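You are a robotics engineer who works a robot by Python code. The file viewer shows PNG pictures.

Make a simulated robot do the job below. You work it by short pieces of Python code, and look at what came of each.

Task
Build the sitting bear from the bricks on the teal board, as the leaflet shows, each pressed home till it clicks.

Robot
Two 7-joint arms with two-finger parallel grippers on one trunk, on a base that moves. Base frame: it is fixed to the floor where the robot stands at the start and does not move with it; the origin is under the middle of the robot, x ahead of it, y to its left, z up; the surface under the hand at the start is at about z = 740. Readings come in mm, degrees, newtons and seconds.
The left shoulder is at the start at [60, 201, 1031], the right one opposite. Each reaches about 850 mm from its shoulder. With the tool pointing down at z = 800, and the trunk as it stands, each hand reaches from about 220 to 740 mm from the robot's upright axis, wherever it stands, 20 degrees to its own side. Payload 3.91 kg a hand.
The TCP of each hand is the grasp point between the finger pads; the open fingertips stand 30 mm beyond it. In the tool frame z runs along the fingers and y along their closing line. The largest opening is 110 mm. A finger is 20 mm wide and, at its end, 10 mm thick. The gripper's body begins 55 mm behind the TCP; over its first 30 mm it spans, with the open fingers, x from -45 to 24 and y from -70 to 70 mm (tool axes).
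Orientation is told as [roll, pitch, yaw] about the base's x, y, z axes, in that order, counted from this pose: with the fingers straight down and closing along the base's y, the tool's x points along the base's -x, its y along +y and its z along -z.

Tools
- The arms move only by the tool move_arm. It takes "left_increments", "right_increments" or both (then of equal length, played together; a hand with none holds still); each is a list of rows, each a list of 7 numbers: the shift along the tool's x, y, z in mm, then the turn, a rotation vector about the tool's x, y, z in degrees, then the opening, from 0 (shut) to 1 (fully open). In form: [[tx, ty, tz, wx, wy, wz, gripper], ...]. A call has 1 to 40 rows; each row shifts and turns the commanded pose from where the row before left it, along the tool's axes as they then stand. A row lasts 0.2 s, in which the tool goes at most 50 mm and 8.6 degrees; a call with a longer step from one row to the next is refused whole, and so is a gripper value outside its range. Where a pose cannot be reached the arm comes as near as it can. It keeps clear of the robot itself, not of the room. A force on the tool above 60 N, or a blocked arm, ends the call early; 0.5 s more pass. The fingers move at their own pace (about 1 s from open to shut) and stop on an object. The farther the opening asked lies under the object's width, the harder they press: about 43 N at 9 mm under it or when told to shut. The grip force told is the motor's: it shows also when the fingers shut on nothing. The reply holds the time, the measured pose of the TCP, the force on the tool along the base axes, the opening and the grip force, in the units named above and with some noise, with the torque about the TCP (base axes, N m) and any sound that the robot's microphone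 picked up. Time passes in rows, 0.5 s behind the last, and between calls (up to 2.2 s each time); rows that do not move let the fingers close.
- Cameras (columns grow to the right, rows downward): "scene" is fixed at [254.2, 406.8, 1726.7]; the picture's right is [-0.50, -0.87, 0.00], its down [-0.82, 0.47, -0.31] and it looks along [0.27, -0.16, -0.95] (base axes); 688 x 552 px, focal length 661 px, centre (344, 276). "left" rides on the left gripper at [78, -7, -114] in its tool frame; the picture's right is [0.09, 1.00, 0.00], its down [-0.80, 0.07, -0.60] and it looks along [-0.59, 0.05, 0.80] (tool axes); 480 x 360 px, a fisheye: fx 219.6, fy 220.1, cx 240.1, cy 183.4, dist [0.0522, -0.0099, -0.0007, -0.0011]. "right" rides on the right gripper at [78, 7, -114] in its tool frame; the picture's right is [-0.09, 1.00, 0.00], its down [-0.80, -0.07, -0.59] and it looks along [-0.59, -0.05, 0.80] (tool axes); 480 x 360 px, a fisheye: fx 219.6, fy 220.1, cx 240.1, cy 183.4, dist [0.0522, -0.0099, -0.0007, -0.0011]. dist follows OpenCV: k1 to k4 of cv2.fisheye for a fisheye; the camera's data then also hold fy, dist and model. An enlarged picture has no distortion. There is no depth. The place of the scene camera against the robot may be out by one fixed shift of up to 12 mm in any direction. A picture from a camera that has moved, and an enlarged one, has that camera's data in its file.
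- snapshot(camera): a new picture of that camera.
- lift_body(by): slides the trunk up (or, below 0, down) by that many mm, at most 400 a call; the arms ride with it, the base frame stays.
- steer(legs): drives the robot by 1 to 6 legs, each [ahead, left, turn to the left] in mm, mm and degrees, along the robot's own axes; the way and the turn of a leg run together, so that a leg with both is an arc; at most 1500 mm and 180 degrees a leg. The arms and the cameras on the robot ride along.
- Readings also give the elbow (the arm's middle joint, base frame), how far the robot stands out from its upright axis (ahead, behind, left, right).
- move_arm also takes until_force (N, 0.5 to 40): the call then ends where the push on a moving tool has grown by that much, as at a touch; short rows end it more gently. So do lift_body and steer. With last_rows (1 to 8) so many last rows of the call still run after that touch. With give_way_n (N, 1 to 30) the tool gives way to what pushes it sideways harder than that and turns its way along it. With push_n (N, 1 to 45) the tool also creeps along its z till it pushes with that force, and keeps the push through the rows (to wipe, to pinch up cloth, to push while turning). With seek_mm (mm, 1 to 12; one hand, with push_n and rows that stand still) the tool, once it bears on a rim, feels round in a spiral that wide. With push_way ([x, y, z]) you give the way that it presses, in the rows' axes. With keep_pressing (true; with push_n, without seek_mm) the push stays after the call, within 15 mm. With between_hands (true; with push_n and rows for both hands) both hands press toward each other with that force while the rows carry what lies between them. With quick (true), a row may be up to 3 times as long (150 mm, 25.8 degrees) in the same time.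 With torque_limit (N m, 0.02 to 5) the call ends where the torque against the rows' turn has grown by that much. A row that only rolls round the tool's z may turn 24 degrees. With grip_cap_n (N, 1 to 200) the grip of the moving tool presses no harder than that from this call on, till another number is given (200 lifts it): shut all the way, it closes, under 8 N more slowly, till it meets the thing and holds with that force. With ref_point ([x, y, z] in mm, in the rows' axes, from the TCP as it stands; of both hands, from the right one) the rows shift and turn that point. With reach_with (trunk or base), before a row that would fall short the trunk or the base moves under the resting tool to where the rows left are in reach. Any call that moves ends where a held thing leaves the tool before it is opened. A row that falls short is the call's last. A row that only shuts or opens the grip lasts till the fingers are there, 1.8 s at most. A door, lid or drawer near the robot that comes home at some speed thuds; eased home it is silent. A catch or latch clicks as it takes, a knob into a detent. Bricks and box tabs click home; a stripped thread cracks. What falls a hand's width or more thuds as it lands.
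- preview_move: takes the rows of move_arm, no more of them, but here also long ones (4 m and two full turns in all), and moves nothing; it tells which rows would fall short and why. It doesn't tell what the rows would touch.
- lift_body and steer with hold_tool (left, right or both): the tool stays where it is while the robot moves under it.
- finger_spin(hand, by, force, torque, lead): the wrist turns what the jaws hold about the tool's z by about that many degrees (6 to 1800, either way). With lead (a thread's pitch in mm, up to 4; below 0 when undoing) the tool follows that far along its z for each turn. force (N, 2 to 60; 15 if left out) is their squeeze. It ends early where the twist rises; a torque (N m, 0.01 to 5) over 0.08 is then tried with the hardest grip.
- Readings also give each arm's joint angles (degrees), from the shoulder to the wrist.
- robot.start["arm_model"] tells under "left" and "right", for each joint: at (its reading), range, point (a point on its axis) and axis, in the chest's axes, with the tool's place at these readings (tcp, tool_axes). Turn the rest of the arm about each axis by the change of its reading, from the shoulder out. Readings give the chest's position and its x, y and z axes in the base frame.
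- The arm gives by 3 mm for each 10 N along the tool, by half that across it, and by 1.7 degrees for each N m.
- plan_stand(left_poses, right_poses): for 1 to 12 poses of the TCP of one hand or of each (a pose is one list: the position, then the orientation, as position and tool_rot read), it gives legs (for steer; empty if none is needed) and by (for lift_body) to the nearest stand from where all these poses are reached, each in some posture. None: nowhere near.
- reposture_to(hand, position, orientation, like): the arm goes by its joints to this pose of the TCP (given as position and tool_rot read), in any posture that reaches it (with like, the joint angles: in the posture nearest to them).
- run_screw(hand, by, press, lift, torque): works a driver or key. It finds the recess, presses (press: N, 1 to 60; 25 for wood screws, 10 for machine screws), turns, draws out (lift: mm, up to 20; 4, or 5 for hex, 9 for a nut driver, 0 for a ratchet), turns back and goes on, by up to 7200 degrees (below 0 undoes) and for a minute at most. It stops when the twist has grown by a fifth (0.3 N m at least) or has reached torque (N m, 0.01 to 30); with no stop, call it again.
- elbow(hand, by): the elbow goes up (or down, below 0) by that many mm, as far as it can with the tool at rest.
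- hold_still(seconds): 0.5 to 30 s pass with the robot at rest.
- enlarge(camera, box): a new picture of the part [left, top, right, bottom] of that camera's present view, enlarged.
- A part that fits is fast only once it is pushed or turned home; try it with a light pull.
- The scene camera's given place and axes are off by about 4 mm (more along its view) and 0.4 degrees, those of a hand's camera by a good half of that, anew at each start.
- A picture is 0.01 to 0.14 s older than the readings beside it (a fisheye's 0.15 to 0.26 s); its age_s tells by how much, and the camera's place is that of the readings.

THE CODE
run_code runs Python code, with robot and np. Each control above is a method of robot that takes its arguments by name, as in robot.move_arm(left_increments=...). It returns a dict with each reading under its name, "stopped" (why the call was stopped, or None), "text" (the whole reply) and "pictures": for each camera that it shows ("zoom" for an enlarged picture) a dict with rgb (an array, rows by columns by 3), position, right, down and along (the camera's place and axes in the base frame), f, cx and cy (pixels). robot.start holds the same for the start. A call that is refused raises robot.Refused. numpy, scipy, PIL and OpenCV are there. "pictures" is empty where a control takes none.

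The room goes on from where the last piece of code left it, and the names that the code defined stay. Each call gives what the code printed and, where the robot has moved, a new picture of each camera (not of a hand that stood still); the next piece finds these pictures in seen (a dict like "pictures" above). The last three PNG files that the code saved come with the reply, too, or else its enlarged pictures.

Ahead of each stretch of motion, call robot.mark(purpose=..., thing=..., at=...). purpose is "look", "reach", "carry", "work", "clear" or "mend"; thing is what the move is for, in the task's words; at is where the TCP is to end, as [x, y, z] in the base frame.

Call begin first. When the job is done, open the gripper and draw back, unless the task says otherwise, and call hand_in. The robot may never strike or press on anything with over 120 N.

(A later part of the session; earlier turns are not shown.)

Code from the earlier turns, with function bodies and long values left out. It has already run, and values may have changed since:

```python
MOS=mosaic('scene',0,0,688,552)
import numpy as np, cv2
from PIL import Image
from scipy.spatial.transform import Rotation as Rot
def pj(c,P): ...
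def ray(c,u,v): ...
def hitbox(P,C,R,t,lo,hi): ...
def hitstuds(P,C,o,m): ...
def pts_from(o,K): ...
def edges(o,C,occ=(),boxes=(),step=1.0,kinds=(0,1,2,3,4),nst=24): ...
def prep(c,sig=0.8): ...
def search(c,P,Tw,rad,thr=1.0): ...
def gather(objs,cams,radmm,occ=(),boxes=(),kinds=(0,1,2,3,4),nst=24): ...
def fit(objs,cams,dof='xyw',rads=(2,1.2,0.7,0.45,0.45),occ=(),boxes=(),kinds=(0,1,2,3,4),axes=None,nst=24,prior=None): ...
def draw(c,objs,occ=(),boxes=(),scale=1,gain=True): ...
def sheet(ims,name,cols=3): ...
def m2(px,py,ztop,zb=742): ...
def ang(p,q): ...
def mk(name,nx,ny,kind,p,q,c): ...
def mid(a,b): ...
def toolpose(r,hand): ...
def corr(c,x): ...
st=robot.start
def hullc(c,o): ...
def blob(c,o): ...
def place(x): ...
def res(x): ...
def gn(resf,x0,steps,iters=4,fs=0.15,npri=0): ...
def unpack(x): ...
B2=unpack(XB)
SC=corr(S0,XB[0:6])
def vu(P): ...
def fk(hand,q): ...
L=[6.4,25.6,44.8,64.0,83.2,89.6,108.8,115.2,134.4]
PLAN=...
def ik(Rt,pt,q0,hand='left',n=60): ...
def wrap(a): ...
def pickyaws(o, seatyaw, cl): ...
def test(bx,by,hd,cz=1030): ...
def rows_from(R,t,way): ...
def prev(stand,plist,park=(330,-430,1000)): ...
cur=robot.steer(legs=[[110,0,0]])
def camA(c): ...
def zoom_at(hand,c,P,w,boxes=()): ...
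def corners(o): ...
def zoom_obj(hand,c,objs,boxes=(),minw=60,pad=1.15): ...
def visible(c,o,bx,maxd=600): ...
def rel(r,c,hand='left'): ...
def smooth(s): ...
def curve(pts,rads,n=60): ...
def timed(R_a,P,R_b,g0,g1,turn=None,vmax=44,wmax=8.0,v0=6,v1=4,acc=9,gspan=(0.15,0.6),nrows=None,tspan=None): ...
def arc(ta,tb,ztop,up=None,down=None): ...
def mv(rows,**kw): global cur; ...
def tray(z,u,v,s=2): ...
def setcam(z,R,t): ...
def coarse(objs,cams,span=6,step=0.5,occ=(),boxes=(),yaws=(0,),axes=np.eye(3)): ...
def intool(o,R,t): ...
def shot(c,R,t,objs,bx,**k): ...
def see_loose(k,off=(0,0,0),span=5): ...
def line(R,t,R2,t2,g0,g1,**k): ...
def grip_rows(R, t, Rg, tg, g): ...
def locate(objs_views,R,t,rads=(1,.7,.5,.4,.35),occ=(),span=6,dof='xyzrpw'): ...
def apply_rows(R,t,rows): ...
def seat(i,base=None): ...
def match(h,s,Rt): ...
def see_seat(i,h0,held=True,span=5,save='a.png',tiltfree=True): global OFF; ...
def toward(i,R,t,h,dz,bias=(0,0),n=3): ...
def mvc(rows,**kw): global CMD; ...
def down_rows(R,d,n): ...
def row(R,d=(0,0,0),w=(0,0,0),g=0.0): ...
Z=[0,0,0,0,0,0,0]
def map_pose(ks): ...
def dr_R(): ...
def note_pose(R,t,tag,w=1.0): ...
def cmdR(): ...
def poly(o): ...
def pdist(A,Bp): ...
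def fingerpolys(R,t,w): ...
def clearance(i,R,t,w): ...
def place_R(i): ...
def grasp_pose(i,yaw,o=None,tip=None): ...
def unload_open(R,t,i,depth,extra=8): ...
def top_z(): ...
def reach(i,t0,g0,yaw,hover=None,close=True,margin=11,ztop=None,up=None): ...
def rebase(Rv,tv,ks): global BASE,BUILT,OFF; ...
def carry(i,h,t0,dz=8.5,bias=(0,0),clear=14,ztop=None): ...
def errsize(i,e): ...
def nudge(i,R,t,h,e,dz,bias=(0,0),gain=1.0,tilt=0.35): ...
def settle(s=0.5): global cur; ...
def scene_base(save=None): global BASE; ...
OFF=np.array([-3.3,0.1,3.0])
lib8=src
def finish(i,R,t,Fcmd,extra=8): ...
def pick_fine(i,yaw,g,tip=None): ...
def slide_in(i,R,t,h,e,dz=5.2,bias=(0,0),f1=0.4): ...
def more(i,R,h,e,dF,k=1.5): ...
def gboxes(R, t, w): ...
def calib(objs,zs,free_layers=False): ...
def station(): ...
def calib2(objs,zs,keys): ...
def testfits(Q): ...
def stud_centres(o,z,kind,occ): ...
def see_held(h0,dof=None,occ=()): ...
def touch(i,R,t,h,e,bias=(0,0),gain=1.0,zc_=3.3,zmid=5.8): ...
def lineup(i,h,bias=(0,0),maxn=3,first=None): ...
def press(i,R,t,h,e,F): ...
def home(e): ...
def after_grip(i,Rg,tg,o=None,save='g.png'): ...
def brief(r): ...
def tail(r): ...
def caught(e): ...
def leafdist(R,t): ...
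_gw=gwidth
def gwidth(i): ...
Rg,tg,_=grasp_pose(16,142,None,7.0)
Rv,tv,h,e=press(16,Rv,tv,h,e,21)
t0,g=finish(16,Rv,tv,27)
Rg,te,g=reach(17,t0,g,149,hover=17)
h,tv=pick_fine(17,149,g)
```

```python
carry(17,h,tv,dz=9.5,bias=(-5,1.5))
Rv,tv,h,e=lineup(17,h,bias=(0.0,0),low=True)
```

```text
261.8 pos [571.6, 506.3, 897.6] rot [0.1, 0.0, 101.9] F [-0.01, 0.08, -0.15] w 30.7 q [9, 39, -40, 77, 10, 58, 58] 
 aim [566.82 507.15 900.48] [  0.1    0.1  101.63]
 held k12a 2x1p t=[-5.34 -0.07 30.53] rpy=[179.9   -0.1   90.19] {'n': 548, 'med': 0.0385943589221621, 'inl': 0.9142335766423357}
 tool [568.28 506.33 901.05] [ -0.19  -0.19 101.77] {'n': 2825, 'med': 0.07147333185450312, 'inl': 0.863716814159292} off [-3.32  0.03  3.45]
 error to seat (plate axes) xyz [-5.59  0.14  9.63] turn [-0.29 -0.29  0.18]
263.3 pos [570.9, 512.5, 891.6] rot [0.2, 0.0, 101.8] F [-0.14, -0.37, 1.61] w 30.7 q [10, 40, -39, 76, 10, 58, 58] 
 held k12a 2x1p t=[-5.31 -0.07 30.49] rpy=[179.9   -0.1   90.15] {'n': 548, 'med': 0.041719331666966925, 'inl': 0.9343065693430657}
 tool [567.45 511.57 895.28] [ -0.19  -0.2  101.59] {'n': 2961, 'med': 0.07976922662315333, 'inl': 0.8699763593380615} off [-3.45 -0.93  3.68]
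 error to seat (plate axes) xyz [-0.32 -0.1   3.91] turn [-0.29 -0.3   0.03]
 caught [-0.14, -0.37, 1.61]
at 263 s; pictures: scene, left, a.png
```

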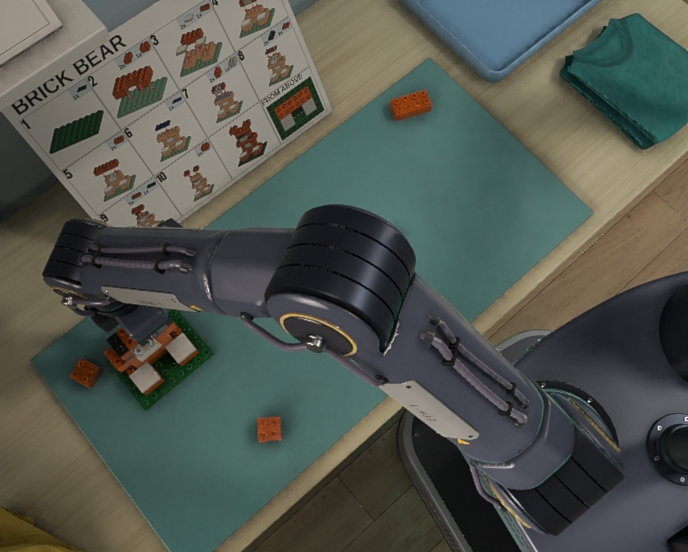

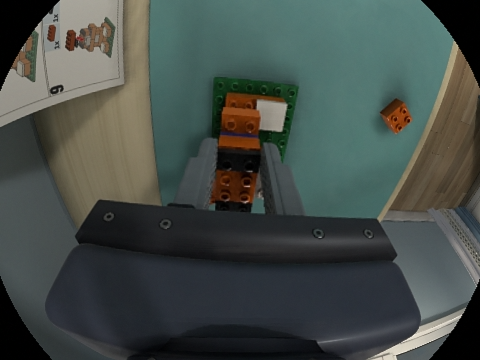

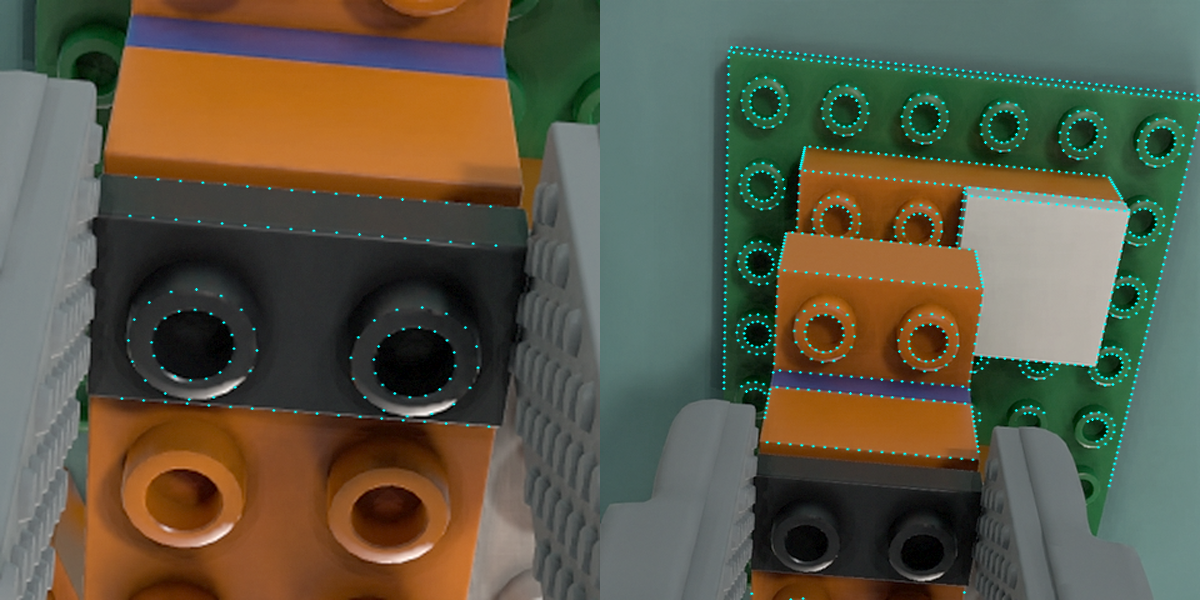

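```python
Rv,tv,h,e=press(17,Rv,tv,h,e,15)
assert home(e)
t0,g=finish(17,Rv,tv,15)
PLAN[18]=PLAN[18][:6]+((0,3.8),)
Rg,te,g=reach(18,t0,g,87,hover=15)
scene_base('s.png')
o,inf,z,R,t=see_loose('kt',off=-OFF); print(' seen',intool(o,R,t),inf,(B2['kt'].t-o.t).round(1))
assert inf['inl']>0.75
Rg,tg,_=grasp_pose(18,87,o,0.7)
mv(grip_rows(cmdR(),t,Rg,tg,g)+[[0,0,0,0,0,0,g]]*2)
pre=[]
for k in range(3):
    o,inf,z,R,t=see_loose('kt',off=-OFF,span=4); print(' seen',intool(o,R,t),inf); pre.append(intool(o,R,t))
sheet([draw(z,[o],scale=1.25)],'g.png')
```

```text
264.6 pos [570.9, 512.5, 888.8] rot [0.1, -0.1, 101.9] F [-0.36, -3.0, 17.62] w 30.7 q [11, 40, -39, 76, 10, 58, 57] 
  >> heard: click
 held k12a 2x1p t=[-5.31 -0.07 30.48] rpy=[179.9   -0.1   90.21] {'n': 546, 'med': 0.03817573798574751, 'inl': 0.9267399267399268}
 tool [567.41 511.62 891.87] [ -0.19  -0.2  101.61] {'n': 2843, 'med': 0.07956708108826624, 'inl': 0.8804080196975026} off [-3.49 -0.88  3.07]
 error to seat (plate axes) xyz [-0.26 -0.07  0.5 ] turn [-0.29 -0.3  -0.  ]
265.7 pos [570.0, 514.1, 886.5] rot [0.2, 0.0, 101.9] F [-0.7, -0.7, 0.5] w 39.6 q [11, 40, -39, 76, 10, 58, 57] 
 clearance (171.8, 'o24c') yaw 86.8
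269.2 pos [540.8, 134.1, 794.5] rot [0.0, 0.2, 86.9] F [0.16, 0.17, -0.34] w 41.6 q [-32, 52, -32, 109, 10, 28, 88] 
 scene: plate base 8x6p t=[546.19 538.37 752.1 ] rpy=[  0.     0.   101.59] {'n': 3281, 'med': 0.14192498549510224, 'inl': 0.6440109722645535} shift [0.25 0.8  0.  ]
 seen kt 2x1t t=[-2.46 -1.19 46.67] rpy=[-179.8    -0.    -89.84] {'n': 119, 'med': 0.029491773973642416, 'inl': 0.9747899159663865} [-4.5 -0.4  4.3]
270.3 pos [540.6, 130.6, 779.1] rot [0.0, 0.2, 86.9] F [0.14, -0.04, 0.11] w 41.6 q [-31, 54, -30, 108, 11, 26, 88] 
 seen kt 2x1t t=[-4.85 -0.83 30.77] rpy=[-179.8     0.    -90.01] {'n': 119, 'med': 0.029221921668902466, 'inl': 0.9831932773109243}
 seen kt 2x1t t=[-4.85 -0.83 30.77] rpy=[-179.8    0.   -90. ] {'n': 119, 'med': 0.032630981186749376, 'inl': 0.9831932773109243}
 seen kt 2x1t t=[-4.85 -0.83 30.76] rpy=[-179.8     0.    -90.02] {'n': 119, 'med': 0.029753557293935168, 'inl': 0.9831932773109243}
at 270 s; pictures: scene, left, a.png, s.png, g.png
```

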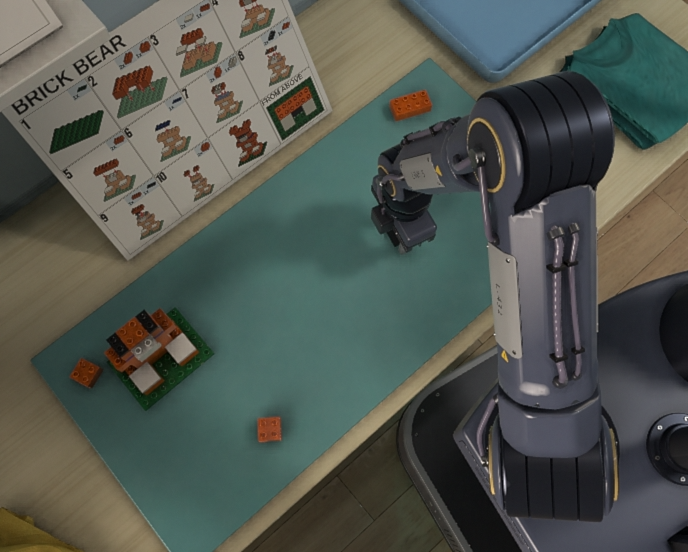

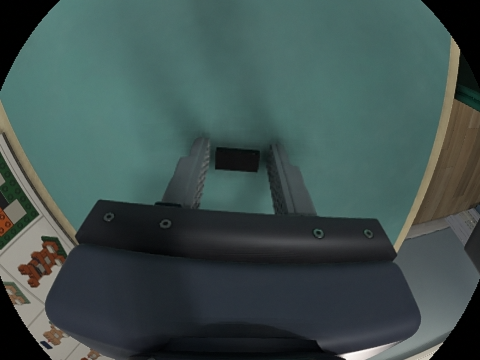

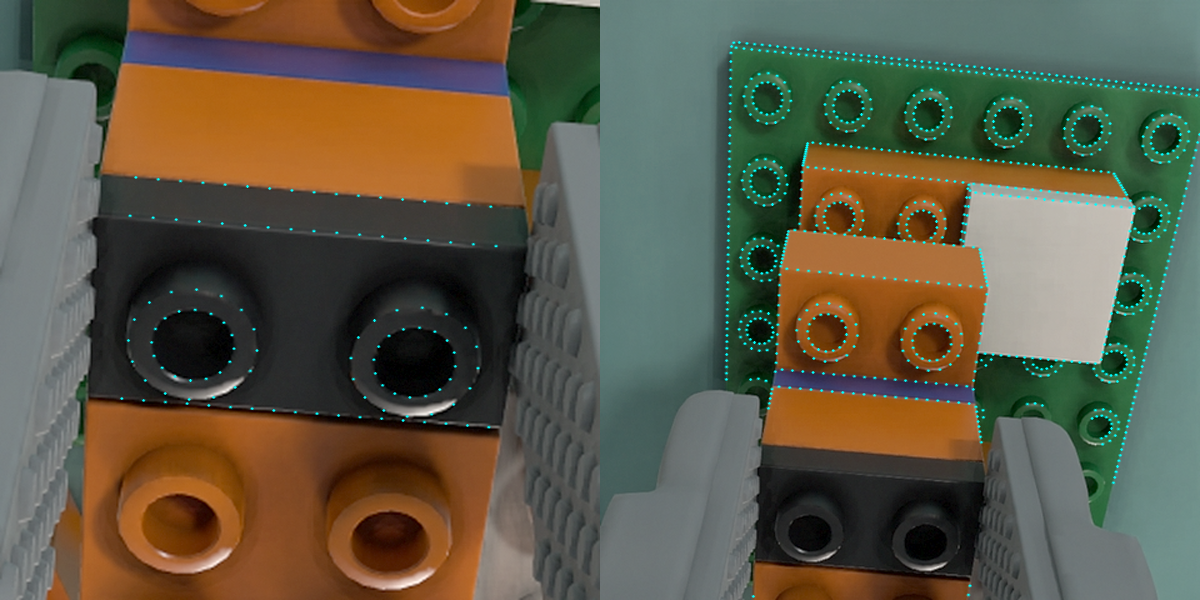

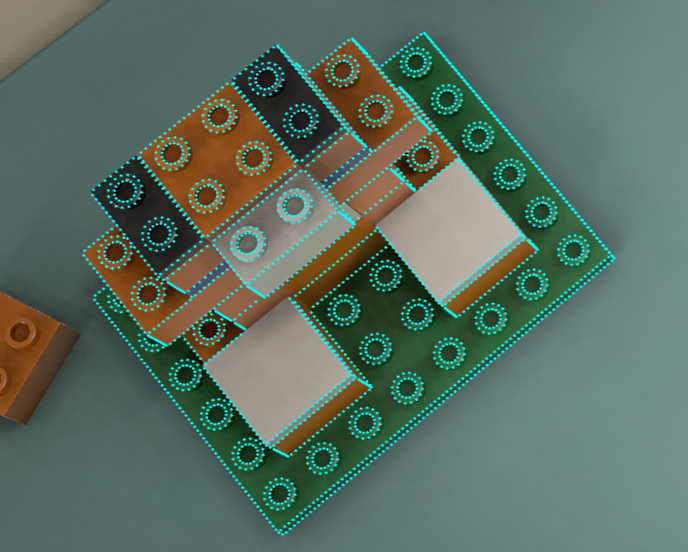

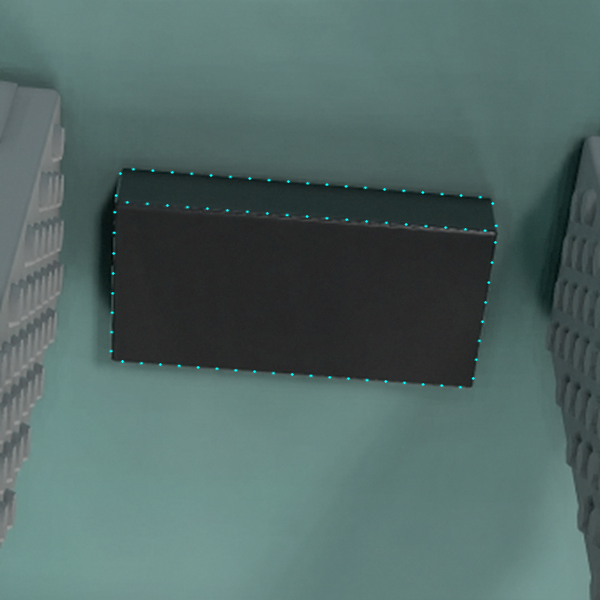

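```python
mv([[0,0,0,0,0,0,0.],Z]); print(cur['left_gripper_force'])
_see_held=see_held
def see_held(h0,dof=None,occ=()):
    if h0.name!='kt': return _see_held(h0,dof,occ)
    R,t,c,bx=station(); o=h0.moved(R,t); bx=gboxes(R,t,cur['left_width']-1.5)
    zs=[shot(c,R,t,[o],bx,pad=1.1),shot(c,R,t,[o],bx,pad=1.0)]
    o,inf=fit(o,zs,'xw',rads=(0.8,0.5,0.4,0.3),axes=R)
    return intool(o,R,t),inf,zs[0],o
h=pre[-1].copy(); h.t=np.array([-4.6,-0.06,30.3]); h.R=Rot.from_euler('xyz',[180,0,-89.8],degrees=True).as_matrix()
h,inf,z,ow=see_held(h); print(h,inf); sheet([draw(z,[ow],scale=1.25)],'g.png')
assert abs(cur['left_width']-30.6)<1 and inf['inl']>0.8
Rc=cmdR(); tv=B2['kt'].t-Rc@np.array([h.t[0],-0.83,h.t[2]])
carry(18,h,tv,dz=9.5,bias=(-2,5))
Rv,tv,h,e=see_seat(18,h)
```

```text
271.5 pos [540.6, 130.2, 778.9] rot [0.1, 0.1, 86.9] F [0.06, 0.17, -0.17] w 30.8 q [-31, 54, -31, 108, 11, 26, 88] 
43.0
kt 2x1t t=[-5.14 -0.06 30.3 ] rpy=[180.     0.   -89.95] {'n': 162, 'med': 0.024342266772906795, 'inl': 0.9938271604938271}
275.6 pos [532.7, 533.9, 897.4] rot [0.1, -0.1, 11.6] F [0.03, -0.05, 0.11] w 30.8 q [23, 32, -24, 80, -3, 56, -29] 
 aim [528.81 532.82 900.7 ] [-0.   -0.   11.64]
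 held kt 2x1t t=[-5.13 -0.06 30.3 ] rpy=[-180.      0.    -90.18] {'n': 162, 'med': 0.036327430127020624, 'inl': 1.0}
 tool [529.96 533.97 899.89] [ 0.12 -0.49 11.73] {'n': 3798, 'med': 0.0897227706659334, 'inl': 0.8588730911005793} off [-2.74  0.07  2.49]
 error to seat (plate axes) xyz [-1.03  3.39  8.74] turn [-0.49 -0.12  0.33]
at 276 s; pictures: scene, left, g.png, a.png
```

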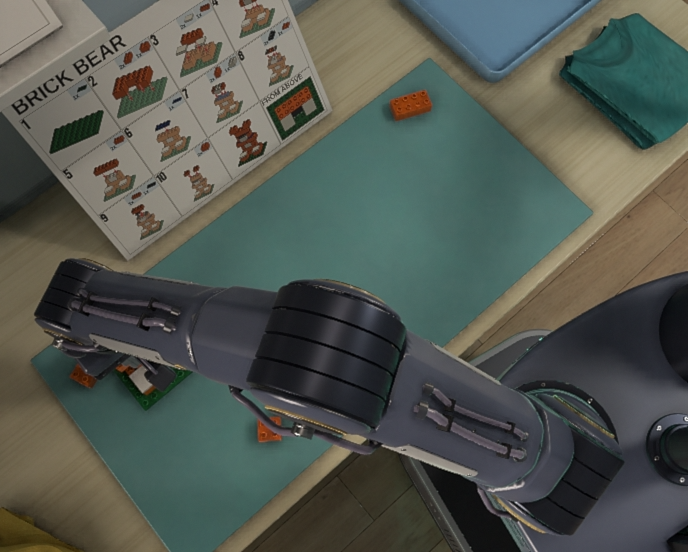

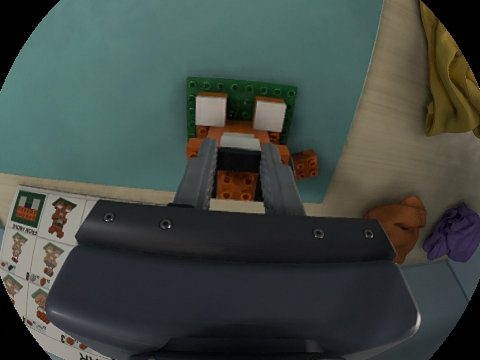

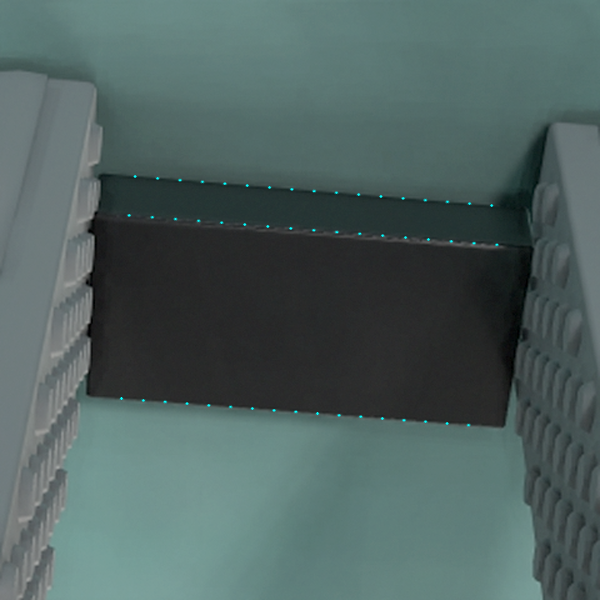

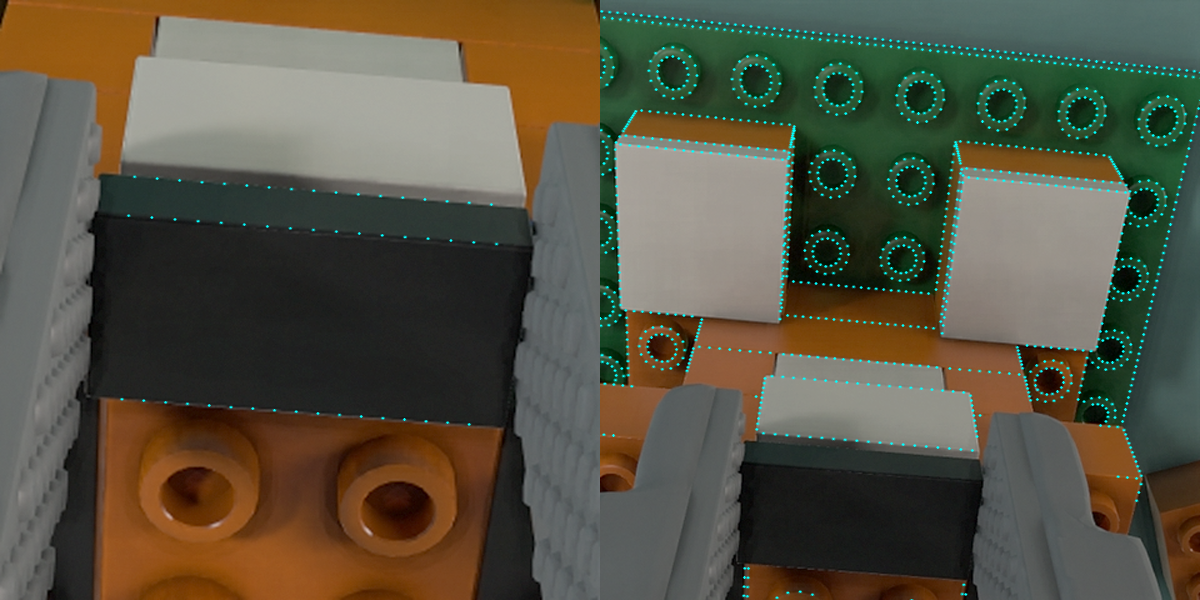

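```python
Rv,tv,h,e=lineup(18,h,bias=(0.0,0.1),low=True,first=(Rv,tv,h,e))
```

```text
277.1 pos [537.3, 536.6, 892.1] rot [0.1, -0.1, 11.6] F [-0.61, 0.42, 0.88] w 30.8 q [23, 33, -24, 79, -3, 56, -29] 
 held kt 2x1t t=[-5.14 -0.06 30.3 ] rpy=[180.     0.   -90.22] {'n': 162, 'med': 0.05042282034256256, 'inl': 1.0}
 tool [533.26 535.63 894.44] [ 0.18 -0.49 11.83] {'n': 3841, 'med': 0.09434340906143535, 'inl': 0.8450924238479562} off [-4.04 -0.97  2.34]
 error to seat (plate axes) xyz [-0.02 -0.19  3.28] turn [-0.49 -0.18  0.47]
 caught [-0.61, 0.42, 0.88]
at 277 s; pictures: scene, left, a.png
```

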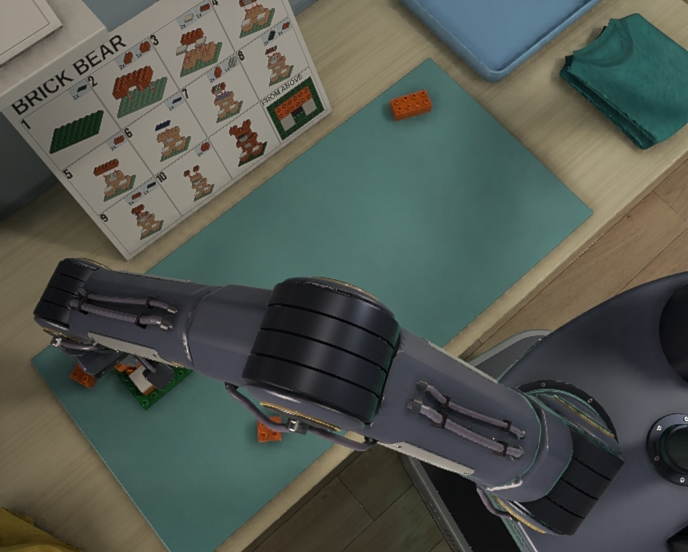

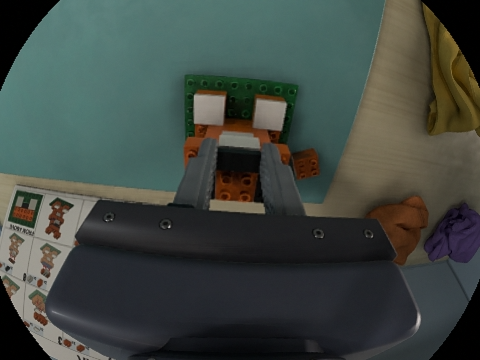

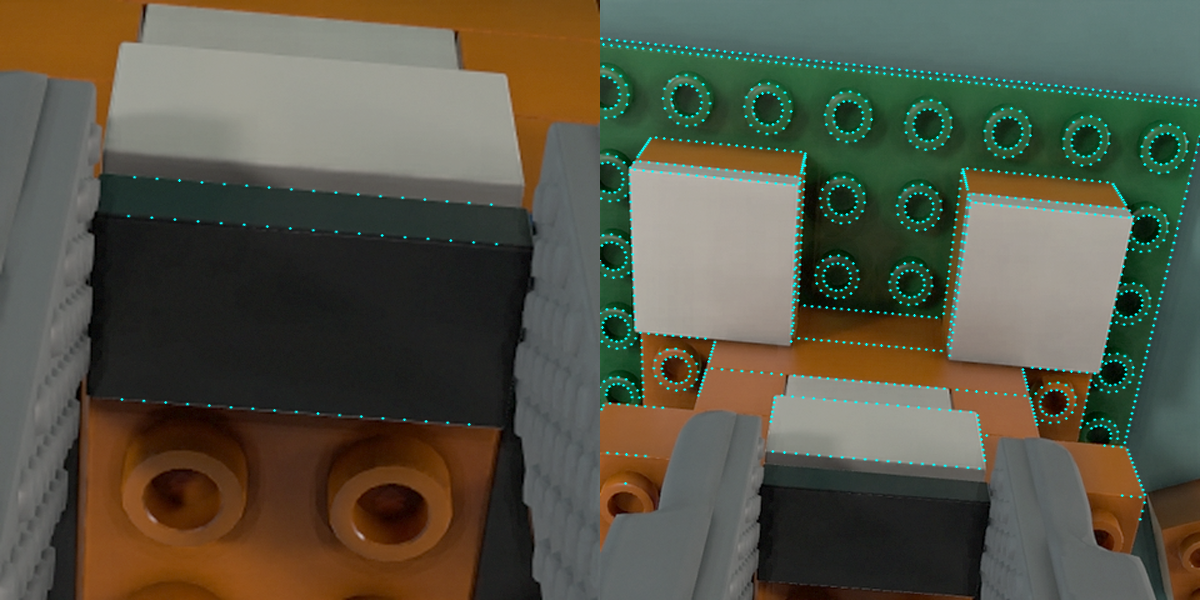

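```python
Rv,tv,h,e=press(18,Rv,tv,h,e,14)
assert home(e)
import shutil; shutil.copy('a.png','p.png')
t0,g=finish(18,Rv,tv,14)
Rg,tg,g=reach(19,t0,g,79)
scene_base('s.png')
h,tv=after_grip(19,Rg,tg)
carry(19,h,tv,dz=10,bias=(-2.5,1.5))
Rv,tv,h,e=lineup(19,h)
```

```text
278.2 pos [536.8, 535.4, 887.6] rot [0.1, -0.4, 11.6] F [-1.53, 0.17, 12.16] w 30.8 q [24, 34, -23, 79, -2, 55, -29] 
  >> heard: click
 held kt 2x1t t=[-5.14 -0.06 30.3 ] rpy=[180.     0.   -90.17] {'n': 162, 'med': 0.06122554974674012, 'inl': 0.9135802469135802}
 tool [533.22 535.69 890.75] [ 0.11 -0.6  11.79] {'n': 3790, 'med': 0.07937645648662814, 'inl': 0.8548812664907651} off [-3.58  0.29  3.15]
 error to seat (plate axes) xyz [ 0.   -0.22 -0.39] turn [-0.6  -0.11  0.37]
279.3 pos [535.7, 537.4, 886.9] rot [-0.2, 0.1, 11.8] F [-0.4, -0.9, -0.7] w 40.0 q [24, 34, -23, 79, -2, 56, -29] 
 clearance (485.5, 'base') yaw 78.6
284.4 pos [725.3, -10.4, 785.4] rot [0.1, -0.1, 78.3] F [-0.12, 0.04, 0.13] w 30.6 q [-30, 82, -32, 47, 15, 62, 93] 
 scene: plate base 8x6p t=[546.87 538.26 752.1 ] rpy=[  0.     0.   101.59] {'n': 3250, 'med': 0.10988638145013646, 'inl': 0.7316923076923076} shift [ 0.68 -0.11  0.  ]
 held o24c 4x2b t=[-1.23 -0.04 35.97] rpy=[-179.96   -0.12 -179.45] {'n': 1856, 'med': 0.036898488410981055, 'inl': 0.9692887931034483}
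 tool [722.41 -10.09 788.09] aim [723.31  -9.01 789.62] reading+off [721.7 -10.1 788.6] rot [ 0.01 -0.01 78.59]
288.9 pos [565.7, 539.4, 913.4] rot [0.1, 0.0, 102.1] F [0.3, 0.13, -0.49] w 30.6 q [11, 40, -44, 71, 14, 63, 53] 
 aim [561.79 537.43 913.26] [ -0.04  -0.12 102.14]
 held o24c 4x2b t=[-1.17 -0.07 35.87] rpy=[ 179.94   -0.2  -179.46] {'n': 1838, 'med': 0.041642212389221916, 'inl': 0.9630032644178455}
 tool [562.95 539.86 915.18] [ -0.06  -0.13 102.24] {'n': 2686, 'med': 0.06945884907261551, 'inl': 0.8868205510052122} off [-2.75  0.46  1.78]
 error to seat (plate axes) xyz [-0.41 -0.16 12.01] turn [-0.12  0.08  0.11]
290.0 pos [566.4, 538.8, 904.6] rot [0.1, -0.1, 102.1] F [-0.45, -1.02, 2.73] w 30.6 q [11, 41, -44, 72, 14, 62, 53] 
 held o24c 4x2b t=[-1.22 -0.07 35.92] rpy=[ 179.93   -0.17 -179.47] {'n': 1842, 'med': 0.04134416873457131, 'inl': 0.9652551574375678}
 tool [562.93 538.85 907.53] [ -0.08  -0.22 102.22] {'n': 2620, 'med': 0.06654911652351957, 'inl': 0.8744274809160305} off [-3.47  0.05  2.93]
 error to seat (plate axes) xyz [-1.29  0.04  4.32] turn [-0.15 -0.05  0.09]
291.2 pos [565.9, 540.4, 903.8] rot [0.1, 0.0, 102.1] F [0.21, -0.31, 0.36] w 30.6 q [12, 41, -44, 72, 15, 62, 53] 
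 held o24c 4x2b t=[-1.18 -0.07 35.89] rpy=[ 179.94   -0.2  -179.48] {'n': 1830, 'med': 0.040863669248146786, 'inl': 0.9683060109289617}
 tool [562.75 540.14 906.92] [ -0.05  -0.14 102.17] {'n': 2692, 'med': 0.06501789483530787, 'inl': 0.8848439821693908} off [-3.15 -0.26  3.12]
 error to seat (plate axes) xyz [-0.08 -0.03  3.74] turn [-0.11  0.06  0.05]
 caught [0.21, -0.31, 0.36]
at 291 s; pictures: scene, left, s.png, g.png, a.png
```

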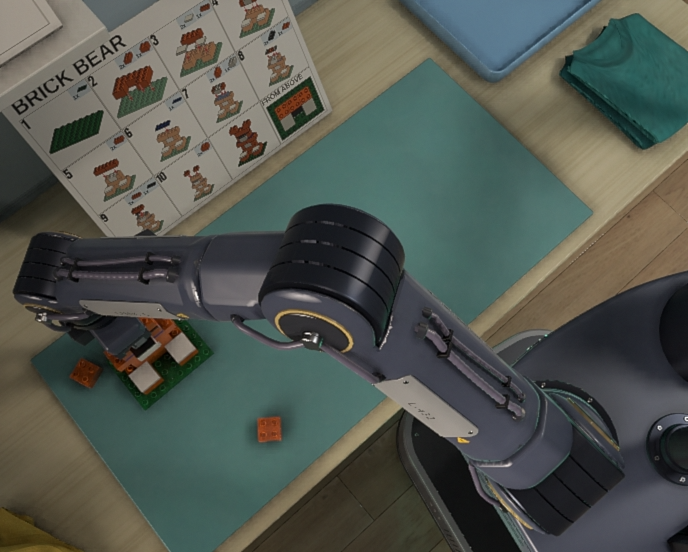

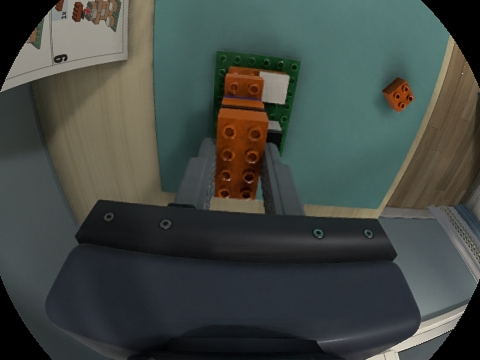

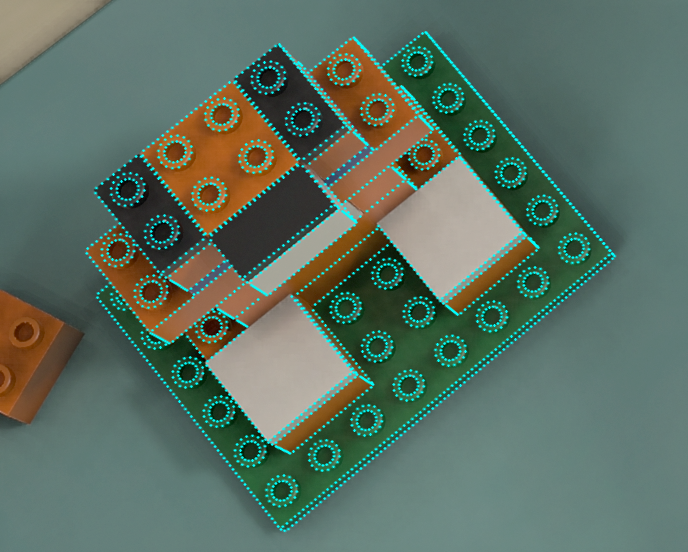

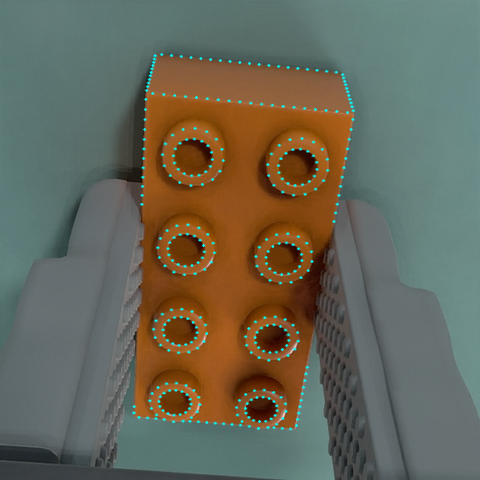

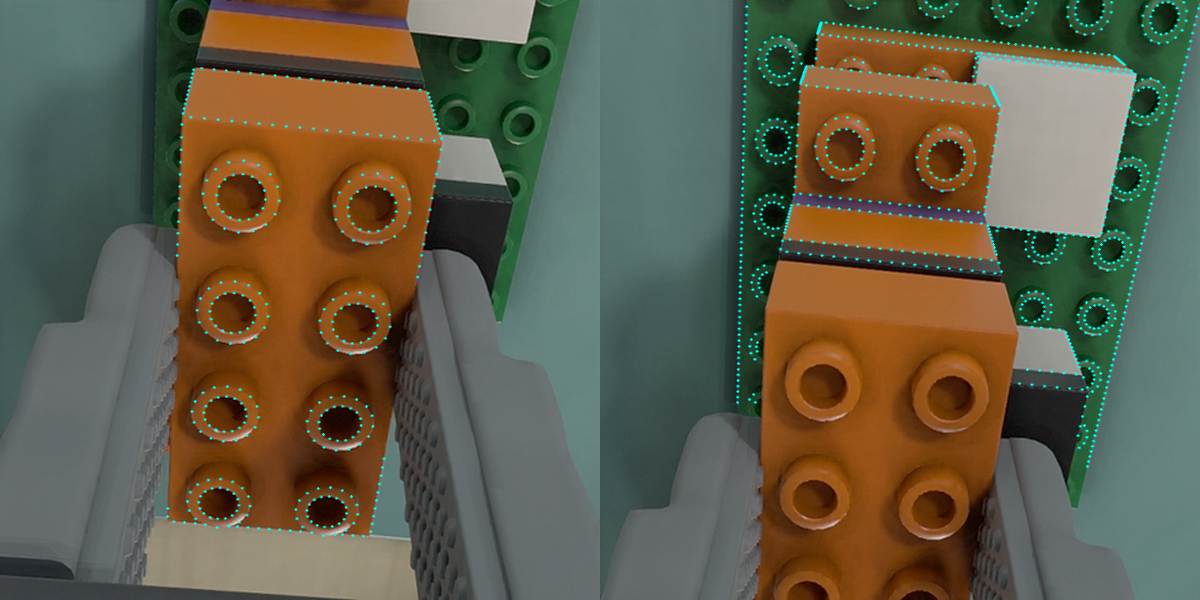

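```python
Rv,tv,h,e=press(19,Rv,tv,h,e,33)
assert home(e)
PLAN[20]=('o22a',-32,-16,L[8],0,'y',(6,0)); PLAN[21]=('o22b',32,-16,L[8],0,'y',(-6,0))
Rg,tg,y_=grasp_pose(20,124)
for o in [seat(k) for k in (9,18,19)]:
    P=(corners(o)-tg)@Rg; print(o.name,P[1::2].round(0).tolist())
# the right gripper in the start picture, with the stated outline drawn on it
Rr,tr=toolpose(st,'right'); tr=tr+[-3,0,3]
CM2=dict(SC); CM2['f']=SC['f']*6; CM2['cx']=SC['cx']*6; CM2['cy']=SC['cy']*6
im=(255*(MOS/255.)**0.6).astype(np.uint8).copy()
for zt,col in ((-55,(255,255,0)),(-85,(0,255,0)),(-105,(255,0,0))):
    P=np.array([[24,70,zt],[24,-70,zt],[-45,-70,zt],[-45,70,zt]])@Rr.T+tr
    cv2.polylines(im,[pj(CM2,P).astype(np.int32)],True,col,2)
u=pj(CM2,tr+Rr@[78,7,-114]).astype(int); cv2.circle(im,tuple(u),6,(255,0,255),-1)
Image.fromarray(im[300:1400,3000:4128]).resize((846,825)).save('b.png')
```

```text
292.8 pos [565.3, 541.3, 900.4] rot [-0.2, -0.1, 102.1] F [-2.44, 0.14, 33.07] w 30.6 q [12, 42, -44, 71, 15, 62, 52] 
  >> heard: click
 held o24c 4x2b t=[-1.23 -0.06 35.93] rpy=[ 179.94   -0.15 -179.49] {'n': 1834, 'med': 0.040406415986237634, 'inl': 0.970010905125409}
 tool [562.62 540.03 903.32] [ -0.34  -0.28 102.16] {'n': 2637, 'med': 0.0651950052609799, 'inl': 0.8835798255593478} off [-2.68 -1.27  2.92]
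 error to seat (plate axes) xyz [-0.02 -0.05  0.1 ] turn [-0.39 -0.13  0.06]
o23b [[30.0, 64.0, -49.0], [42.0, 35.0, -49.0], [74.0, 82.0, -49.0], [86.0, 53.0, -49.0]]
kt [[54.0, 91.0, -81.0], [60.0, 77.0, -81.0], [83.0, 103.0, -81.0], [89.0, 89.0, -81.0]]
o24c [[45.0, 70.0, -100.0], [57.0, 41.0, -100.0], [104.0, 94.0, -100.0], [116.0, 65.0, -100.0]]
at 293 s; pictures: scene, left, a.png, b.png
```

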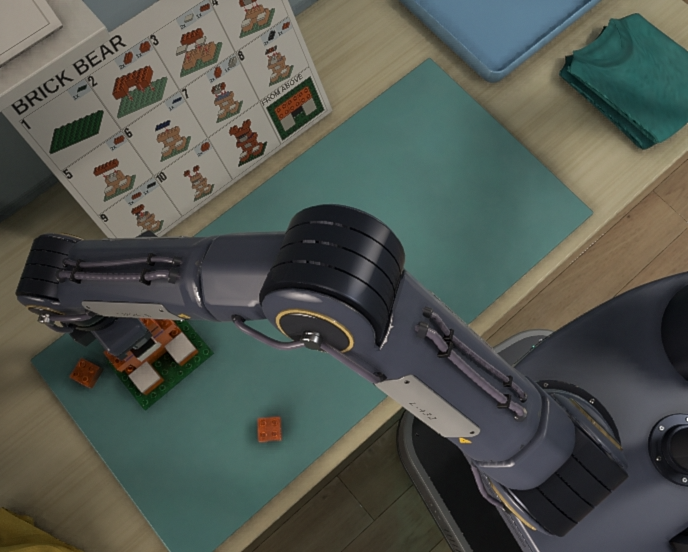

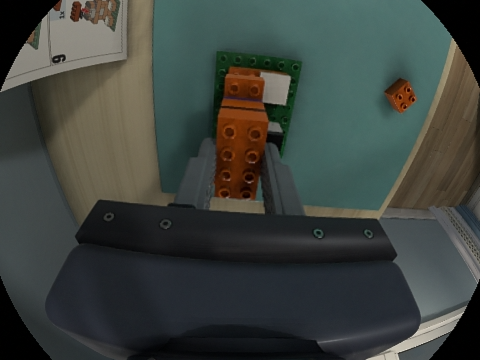

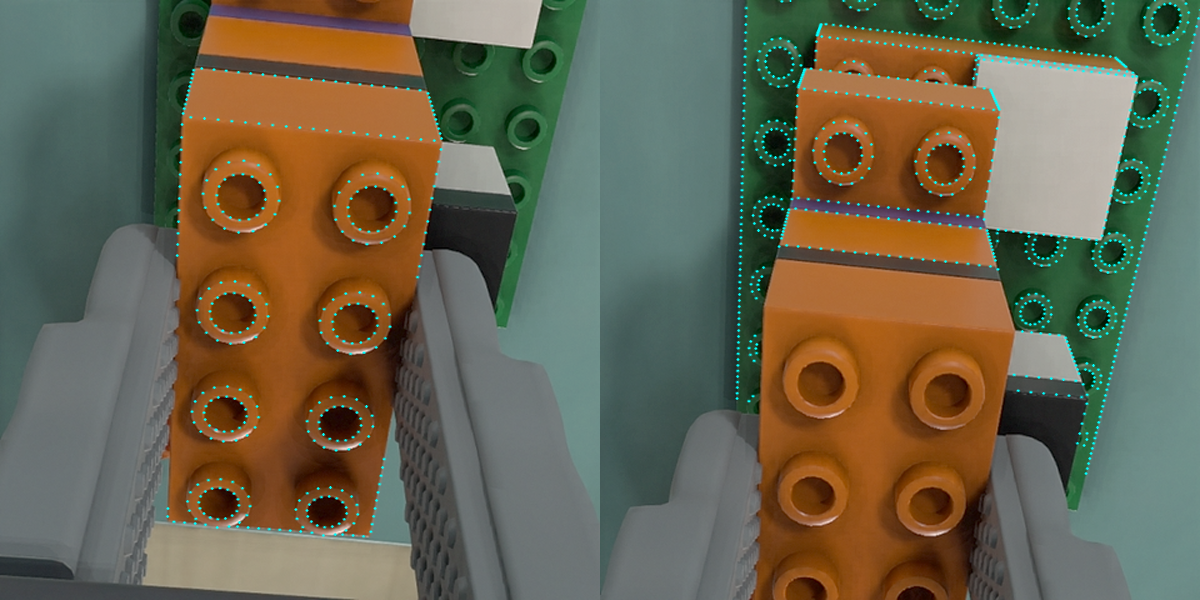

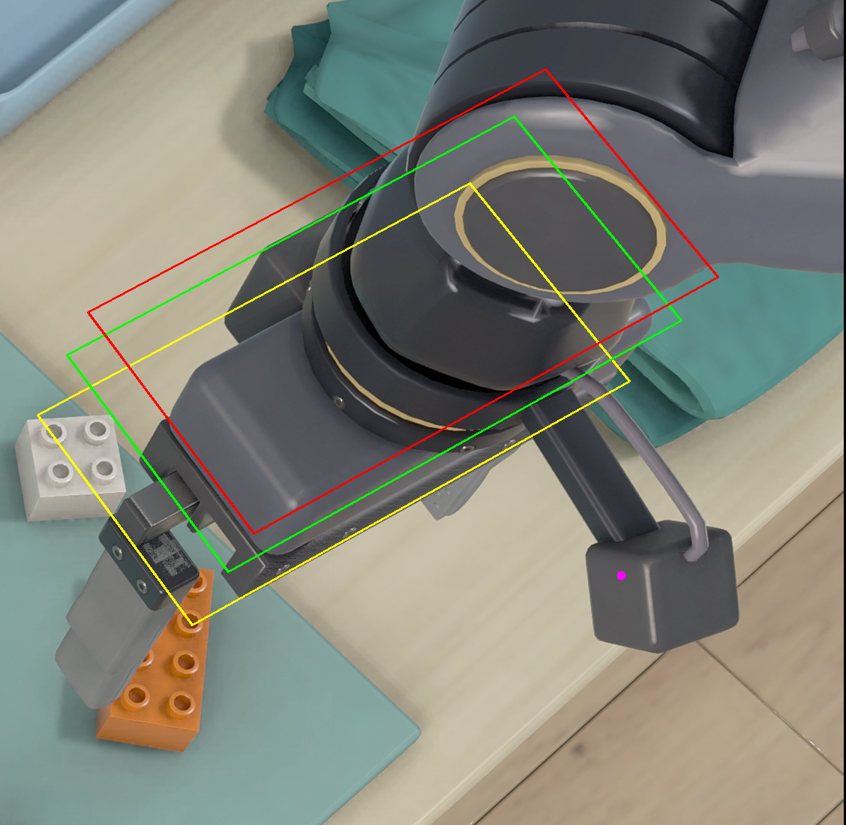

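```python
lib8=lib8.replace("ztop=None,up=None):","ztop=None,up=None,down=16):").replace("down=0 if hover else 16)","down=0 if hover else down)"); exec(lib8)
def gwidth(i): return _gw(i)
t0,g=finish(19,Rv,tv,33)
zt=top_z()+30+16
Rg,tg,g=reach(20,t0,g,124,ztop=(zt,zt),down=75)
h,tv=after_grip(20,Rg,tg)
```

```text
293.9 pos [565.7, 539.6, 899.0] rot [0.1, -0.2, 102.0] F [0.1, 0.5, -0.9] w 39.3 q [12, 41, -44, 72, 15, 61, 53] 
 clearance (14.1, 'base') yaw 123.7
297.4 pos [578.1, 646.2, 787.5] rot [0.2, 0.0, 123.7] F [0.15, 0.0, 0.38] w 30.2 q [32, 63, -43, 43, 27, 66, 66] 
 held o22a 2x2b t=[ 6.07 -0.09 37.27] rpy=[-179.77    0.08    0.27] {'n': 1036, 'med': 0.03549243554592728, 'inl': 0.9623552123552124}
 tool [574.37 646.16 789.4 ] aim [574.25 646.   789.62] reading+off [575.4 644.9 790.4] rot [ -0.     0.   123.71]
at 297 s; pictures: scene, left, g.png
```

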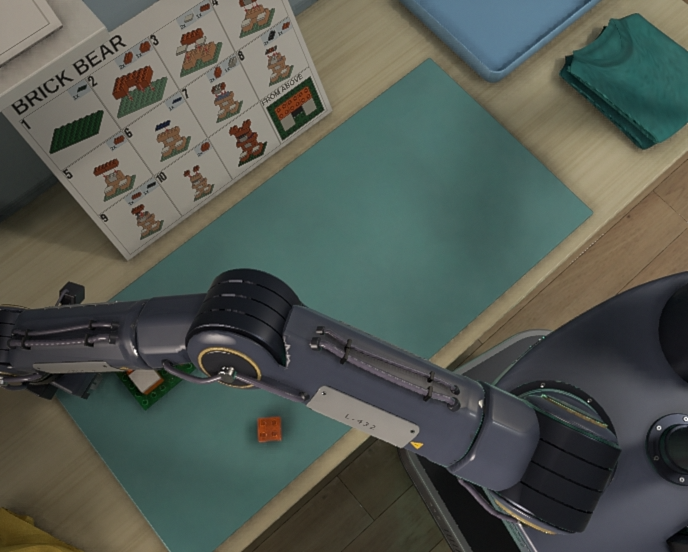

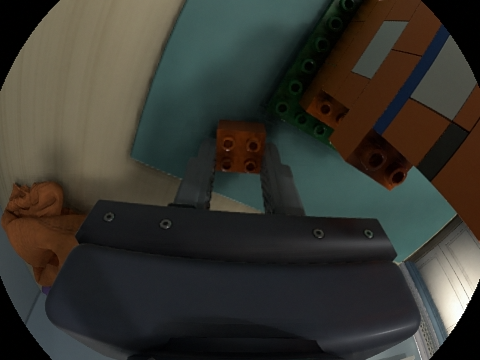

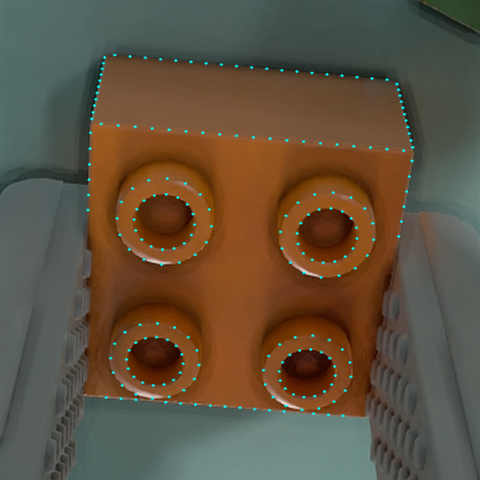

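```python
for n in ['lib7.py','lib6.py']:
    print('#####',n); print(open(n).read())
scene_base('s.png')
```

```text
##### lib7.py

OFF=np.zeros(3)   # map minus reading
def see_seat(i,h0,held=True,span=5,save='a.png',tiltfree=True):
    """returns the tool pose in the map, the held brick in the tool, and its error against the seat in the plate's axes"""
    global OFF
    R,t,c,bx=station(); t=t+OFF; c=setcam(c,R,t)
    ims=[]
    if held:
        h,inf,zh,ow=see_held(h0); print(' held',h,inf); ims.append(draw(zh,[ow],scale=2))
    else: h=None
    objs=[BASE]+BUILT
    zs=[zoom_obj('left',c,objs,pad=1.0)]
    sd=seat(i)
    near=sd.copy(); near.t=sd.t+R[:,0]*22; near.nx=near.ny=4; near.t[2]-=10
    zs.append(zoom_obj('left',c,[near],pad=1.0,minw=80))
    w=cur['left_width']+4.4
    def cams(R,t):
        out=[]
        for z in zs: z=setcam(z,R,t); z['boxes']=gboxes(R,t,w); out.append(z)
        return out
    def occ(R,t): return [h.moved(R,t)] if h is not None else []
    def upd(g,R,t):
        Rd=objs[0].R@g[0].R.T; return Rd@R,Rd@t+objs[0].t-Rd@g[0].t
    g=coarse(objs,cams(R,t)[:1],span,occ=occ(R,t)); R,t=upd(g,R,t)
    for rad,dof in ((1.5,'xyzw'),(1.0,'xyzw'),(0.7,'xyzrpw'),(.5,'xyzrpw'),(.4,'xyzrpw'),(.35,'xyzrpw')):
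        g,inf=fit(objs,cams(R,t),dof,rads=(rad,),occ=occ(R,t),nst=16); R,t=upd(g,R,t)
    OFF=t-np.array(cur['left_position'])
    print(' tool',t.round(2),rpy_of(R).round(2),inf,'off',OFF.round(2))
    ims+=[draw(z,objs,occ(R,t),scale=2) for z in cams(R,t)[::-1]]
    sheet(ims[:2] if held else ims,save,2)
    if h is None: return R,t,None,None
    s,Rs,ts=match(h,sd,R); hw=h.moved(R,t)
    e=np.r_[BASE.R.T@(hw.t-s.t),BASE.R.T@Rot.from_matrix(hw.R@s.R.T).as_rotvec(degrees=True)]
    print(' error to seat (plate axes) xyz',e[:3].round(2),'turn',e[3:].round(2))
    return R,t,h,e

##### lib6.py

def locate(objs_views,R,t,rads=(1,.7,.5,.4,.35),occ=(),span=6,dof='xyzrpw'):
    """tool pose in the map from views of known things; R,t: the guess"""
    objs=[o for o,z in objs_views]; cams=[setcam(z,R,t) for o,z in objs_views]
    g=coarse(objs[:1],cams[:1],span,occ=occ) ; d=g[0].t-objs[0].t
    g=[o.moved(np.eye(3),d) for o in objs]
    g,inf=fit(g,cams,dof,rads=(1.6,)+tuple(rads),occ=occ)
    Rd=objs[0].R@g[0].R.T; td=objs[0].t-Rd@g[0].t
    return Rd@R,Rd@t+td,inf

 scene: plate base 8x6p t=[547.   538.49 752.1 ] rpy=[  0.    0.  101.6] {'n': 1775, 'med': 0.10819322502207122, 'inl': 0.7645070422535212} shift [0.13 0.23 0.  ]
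at 297 s; pictures: s.png
```

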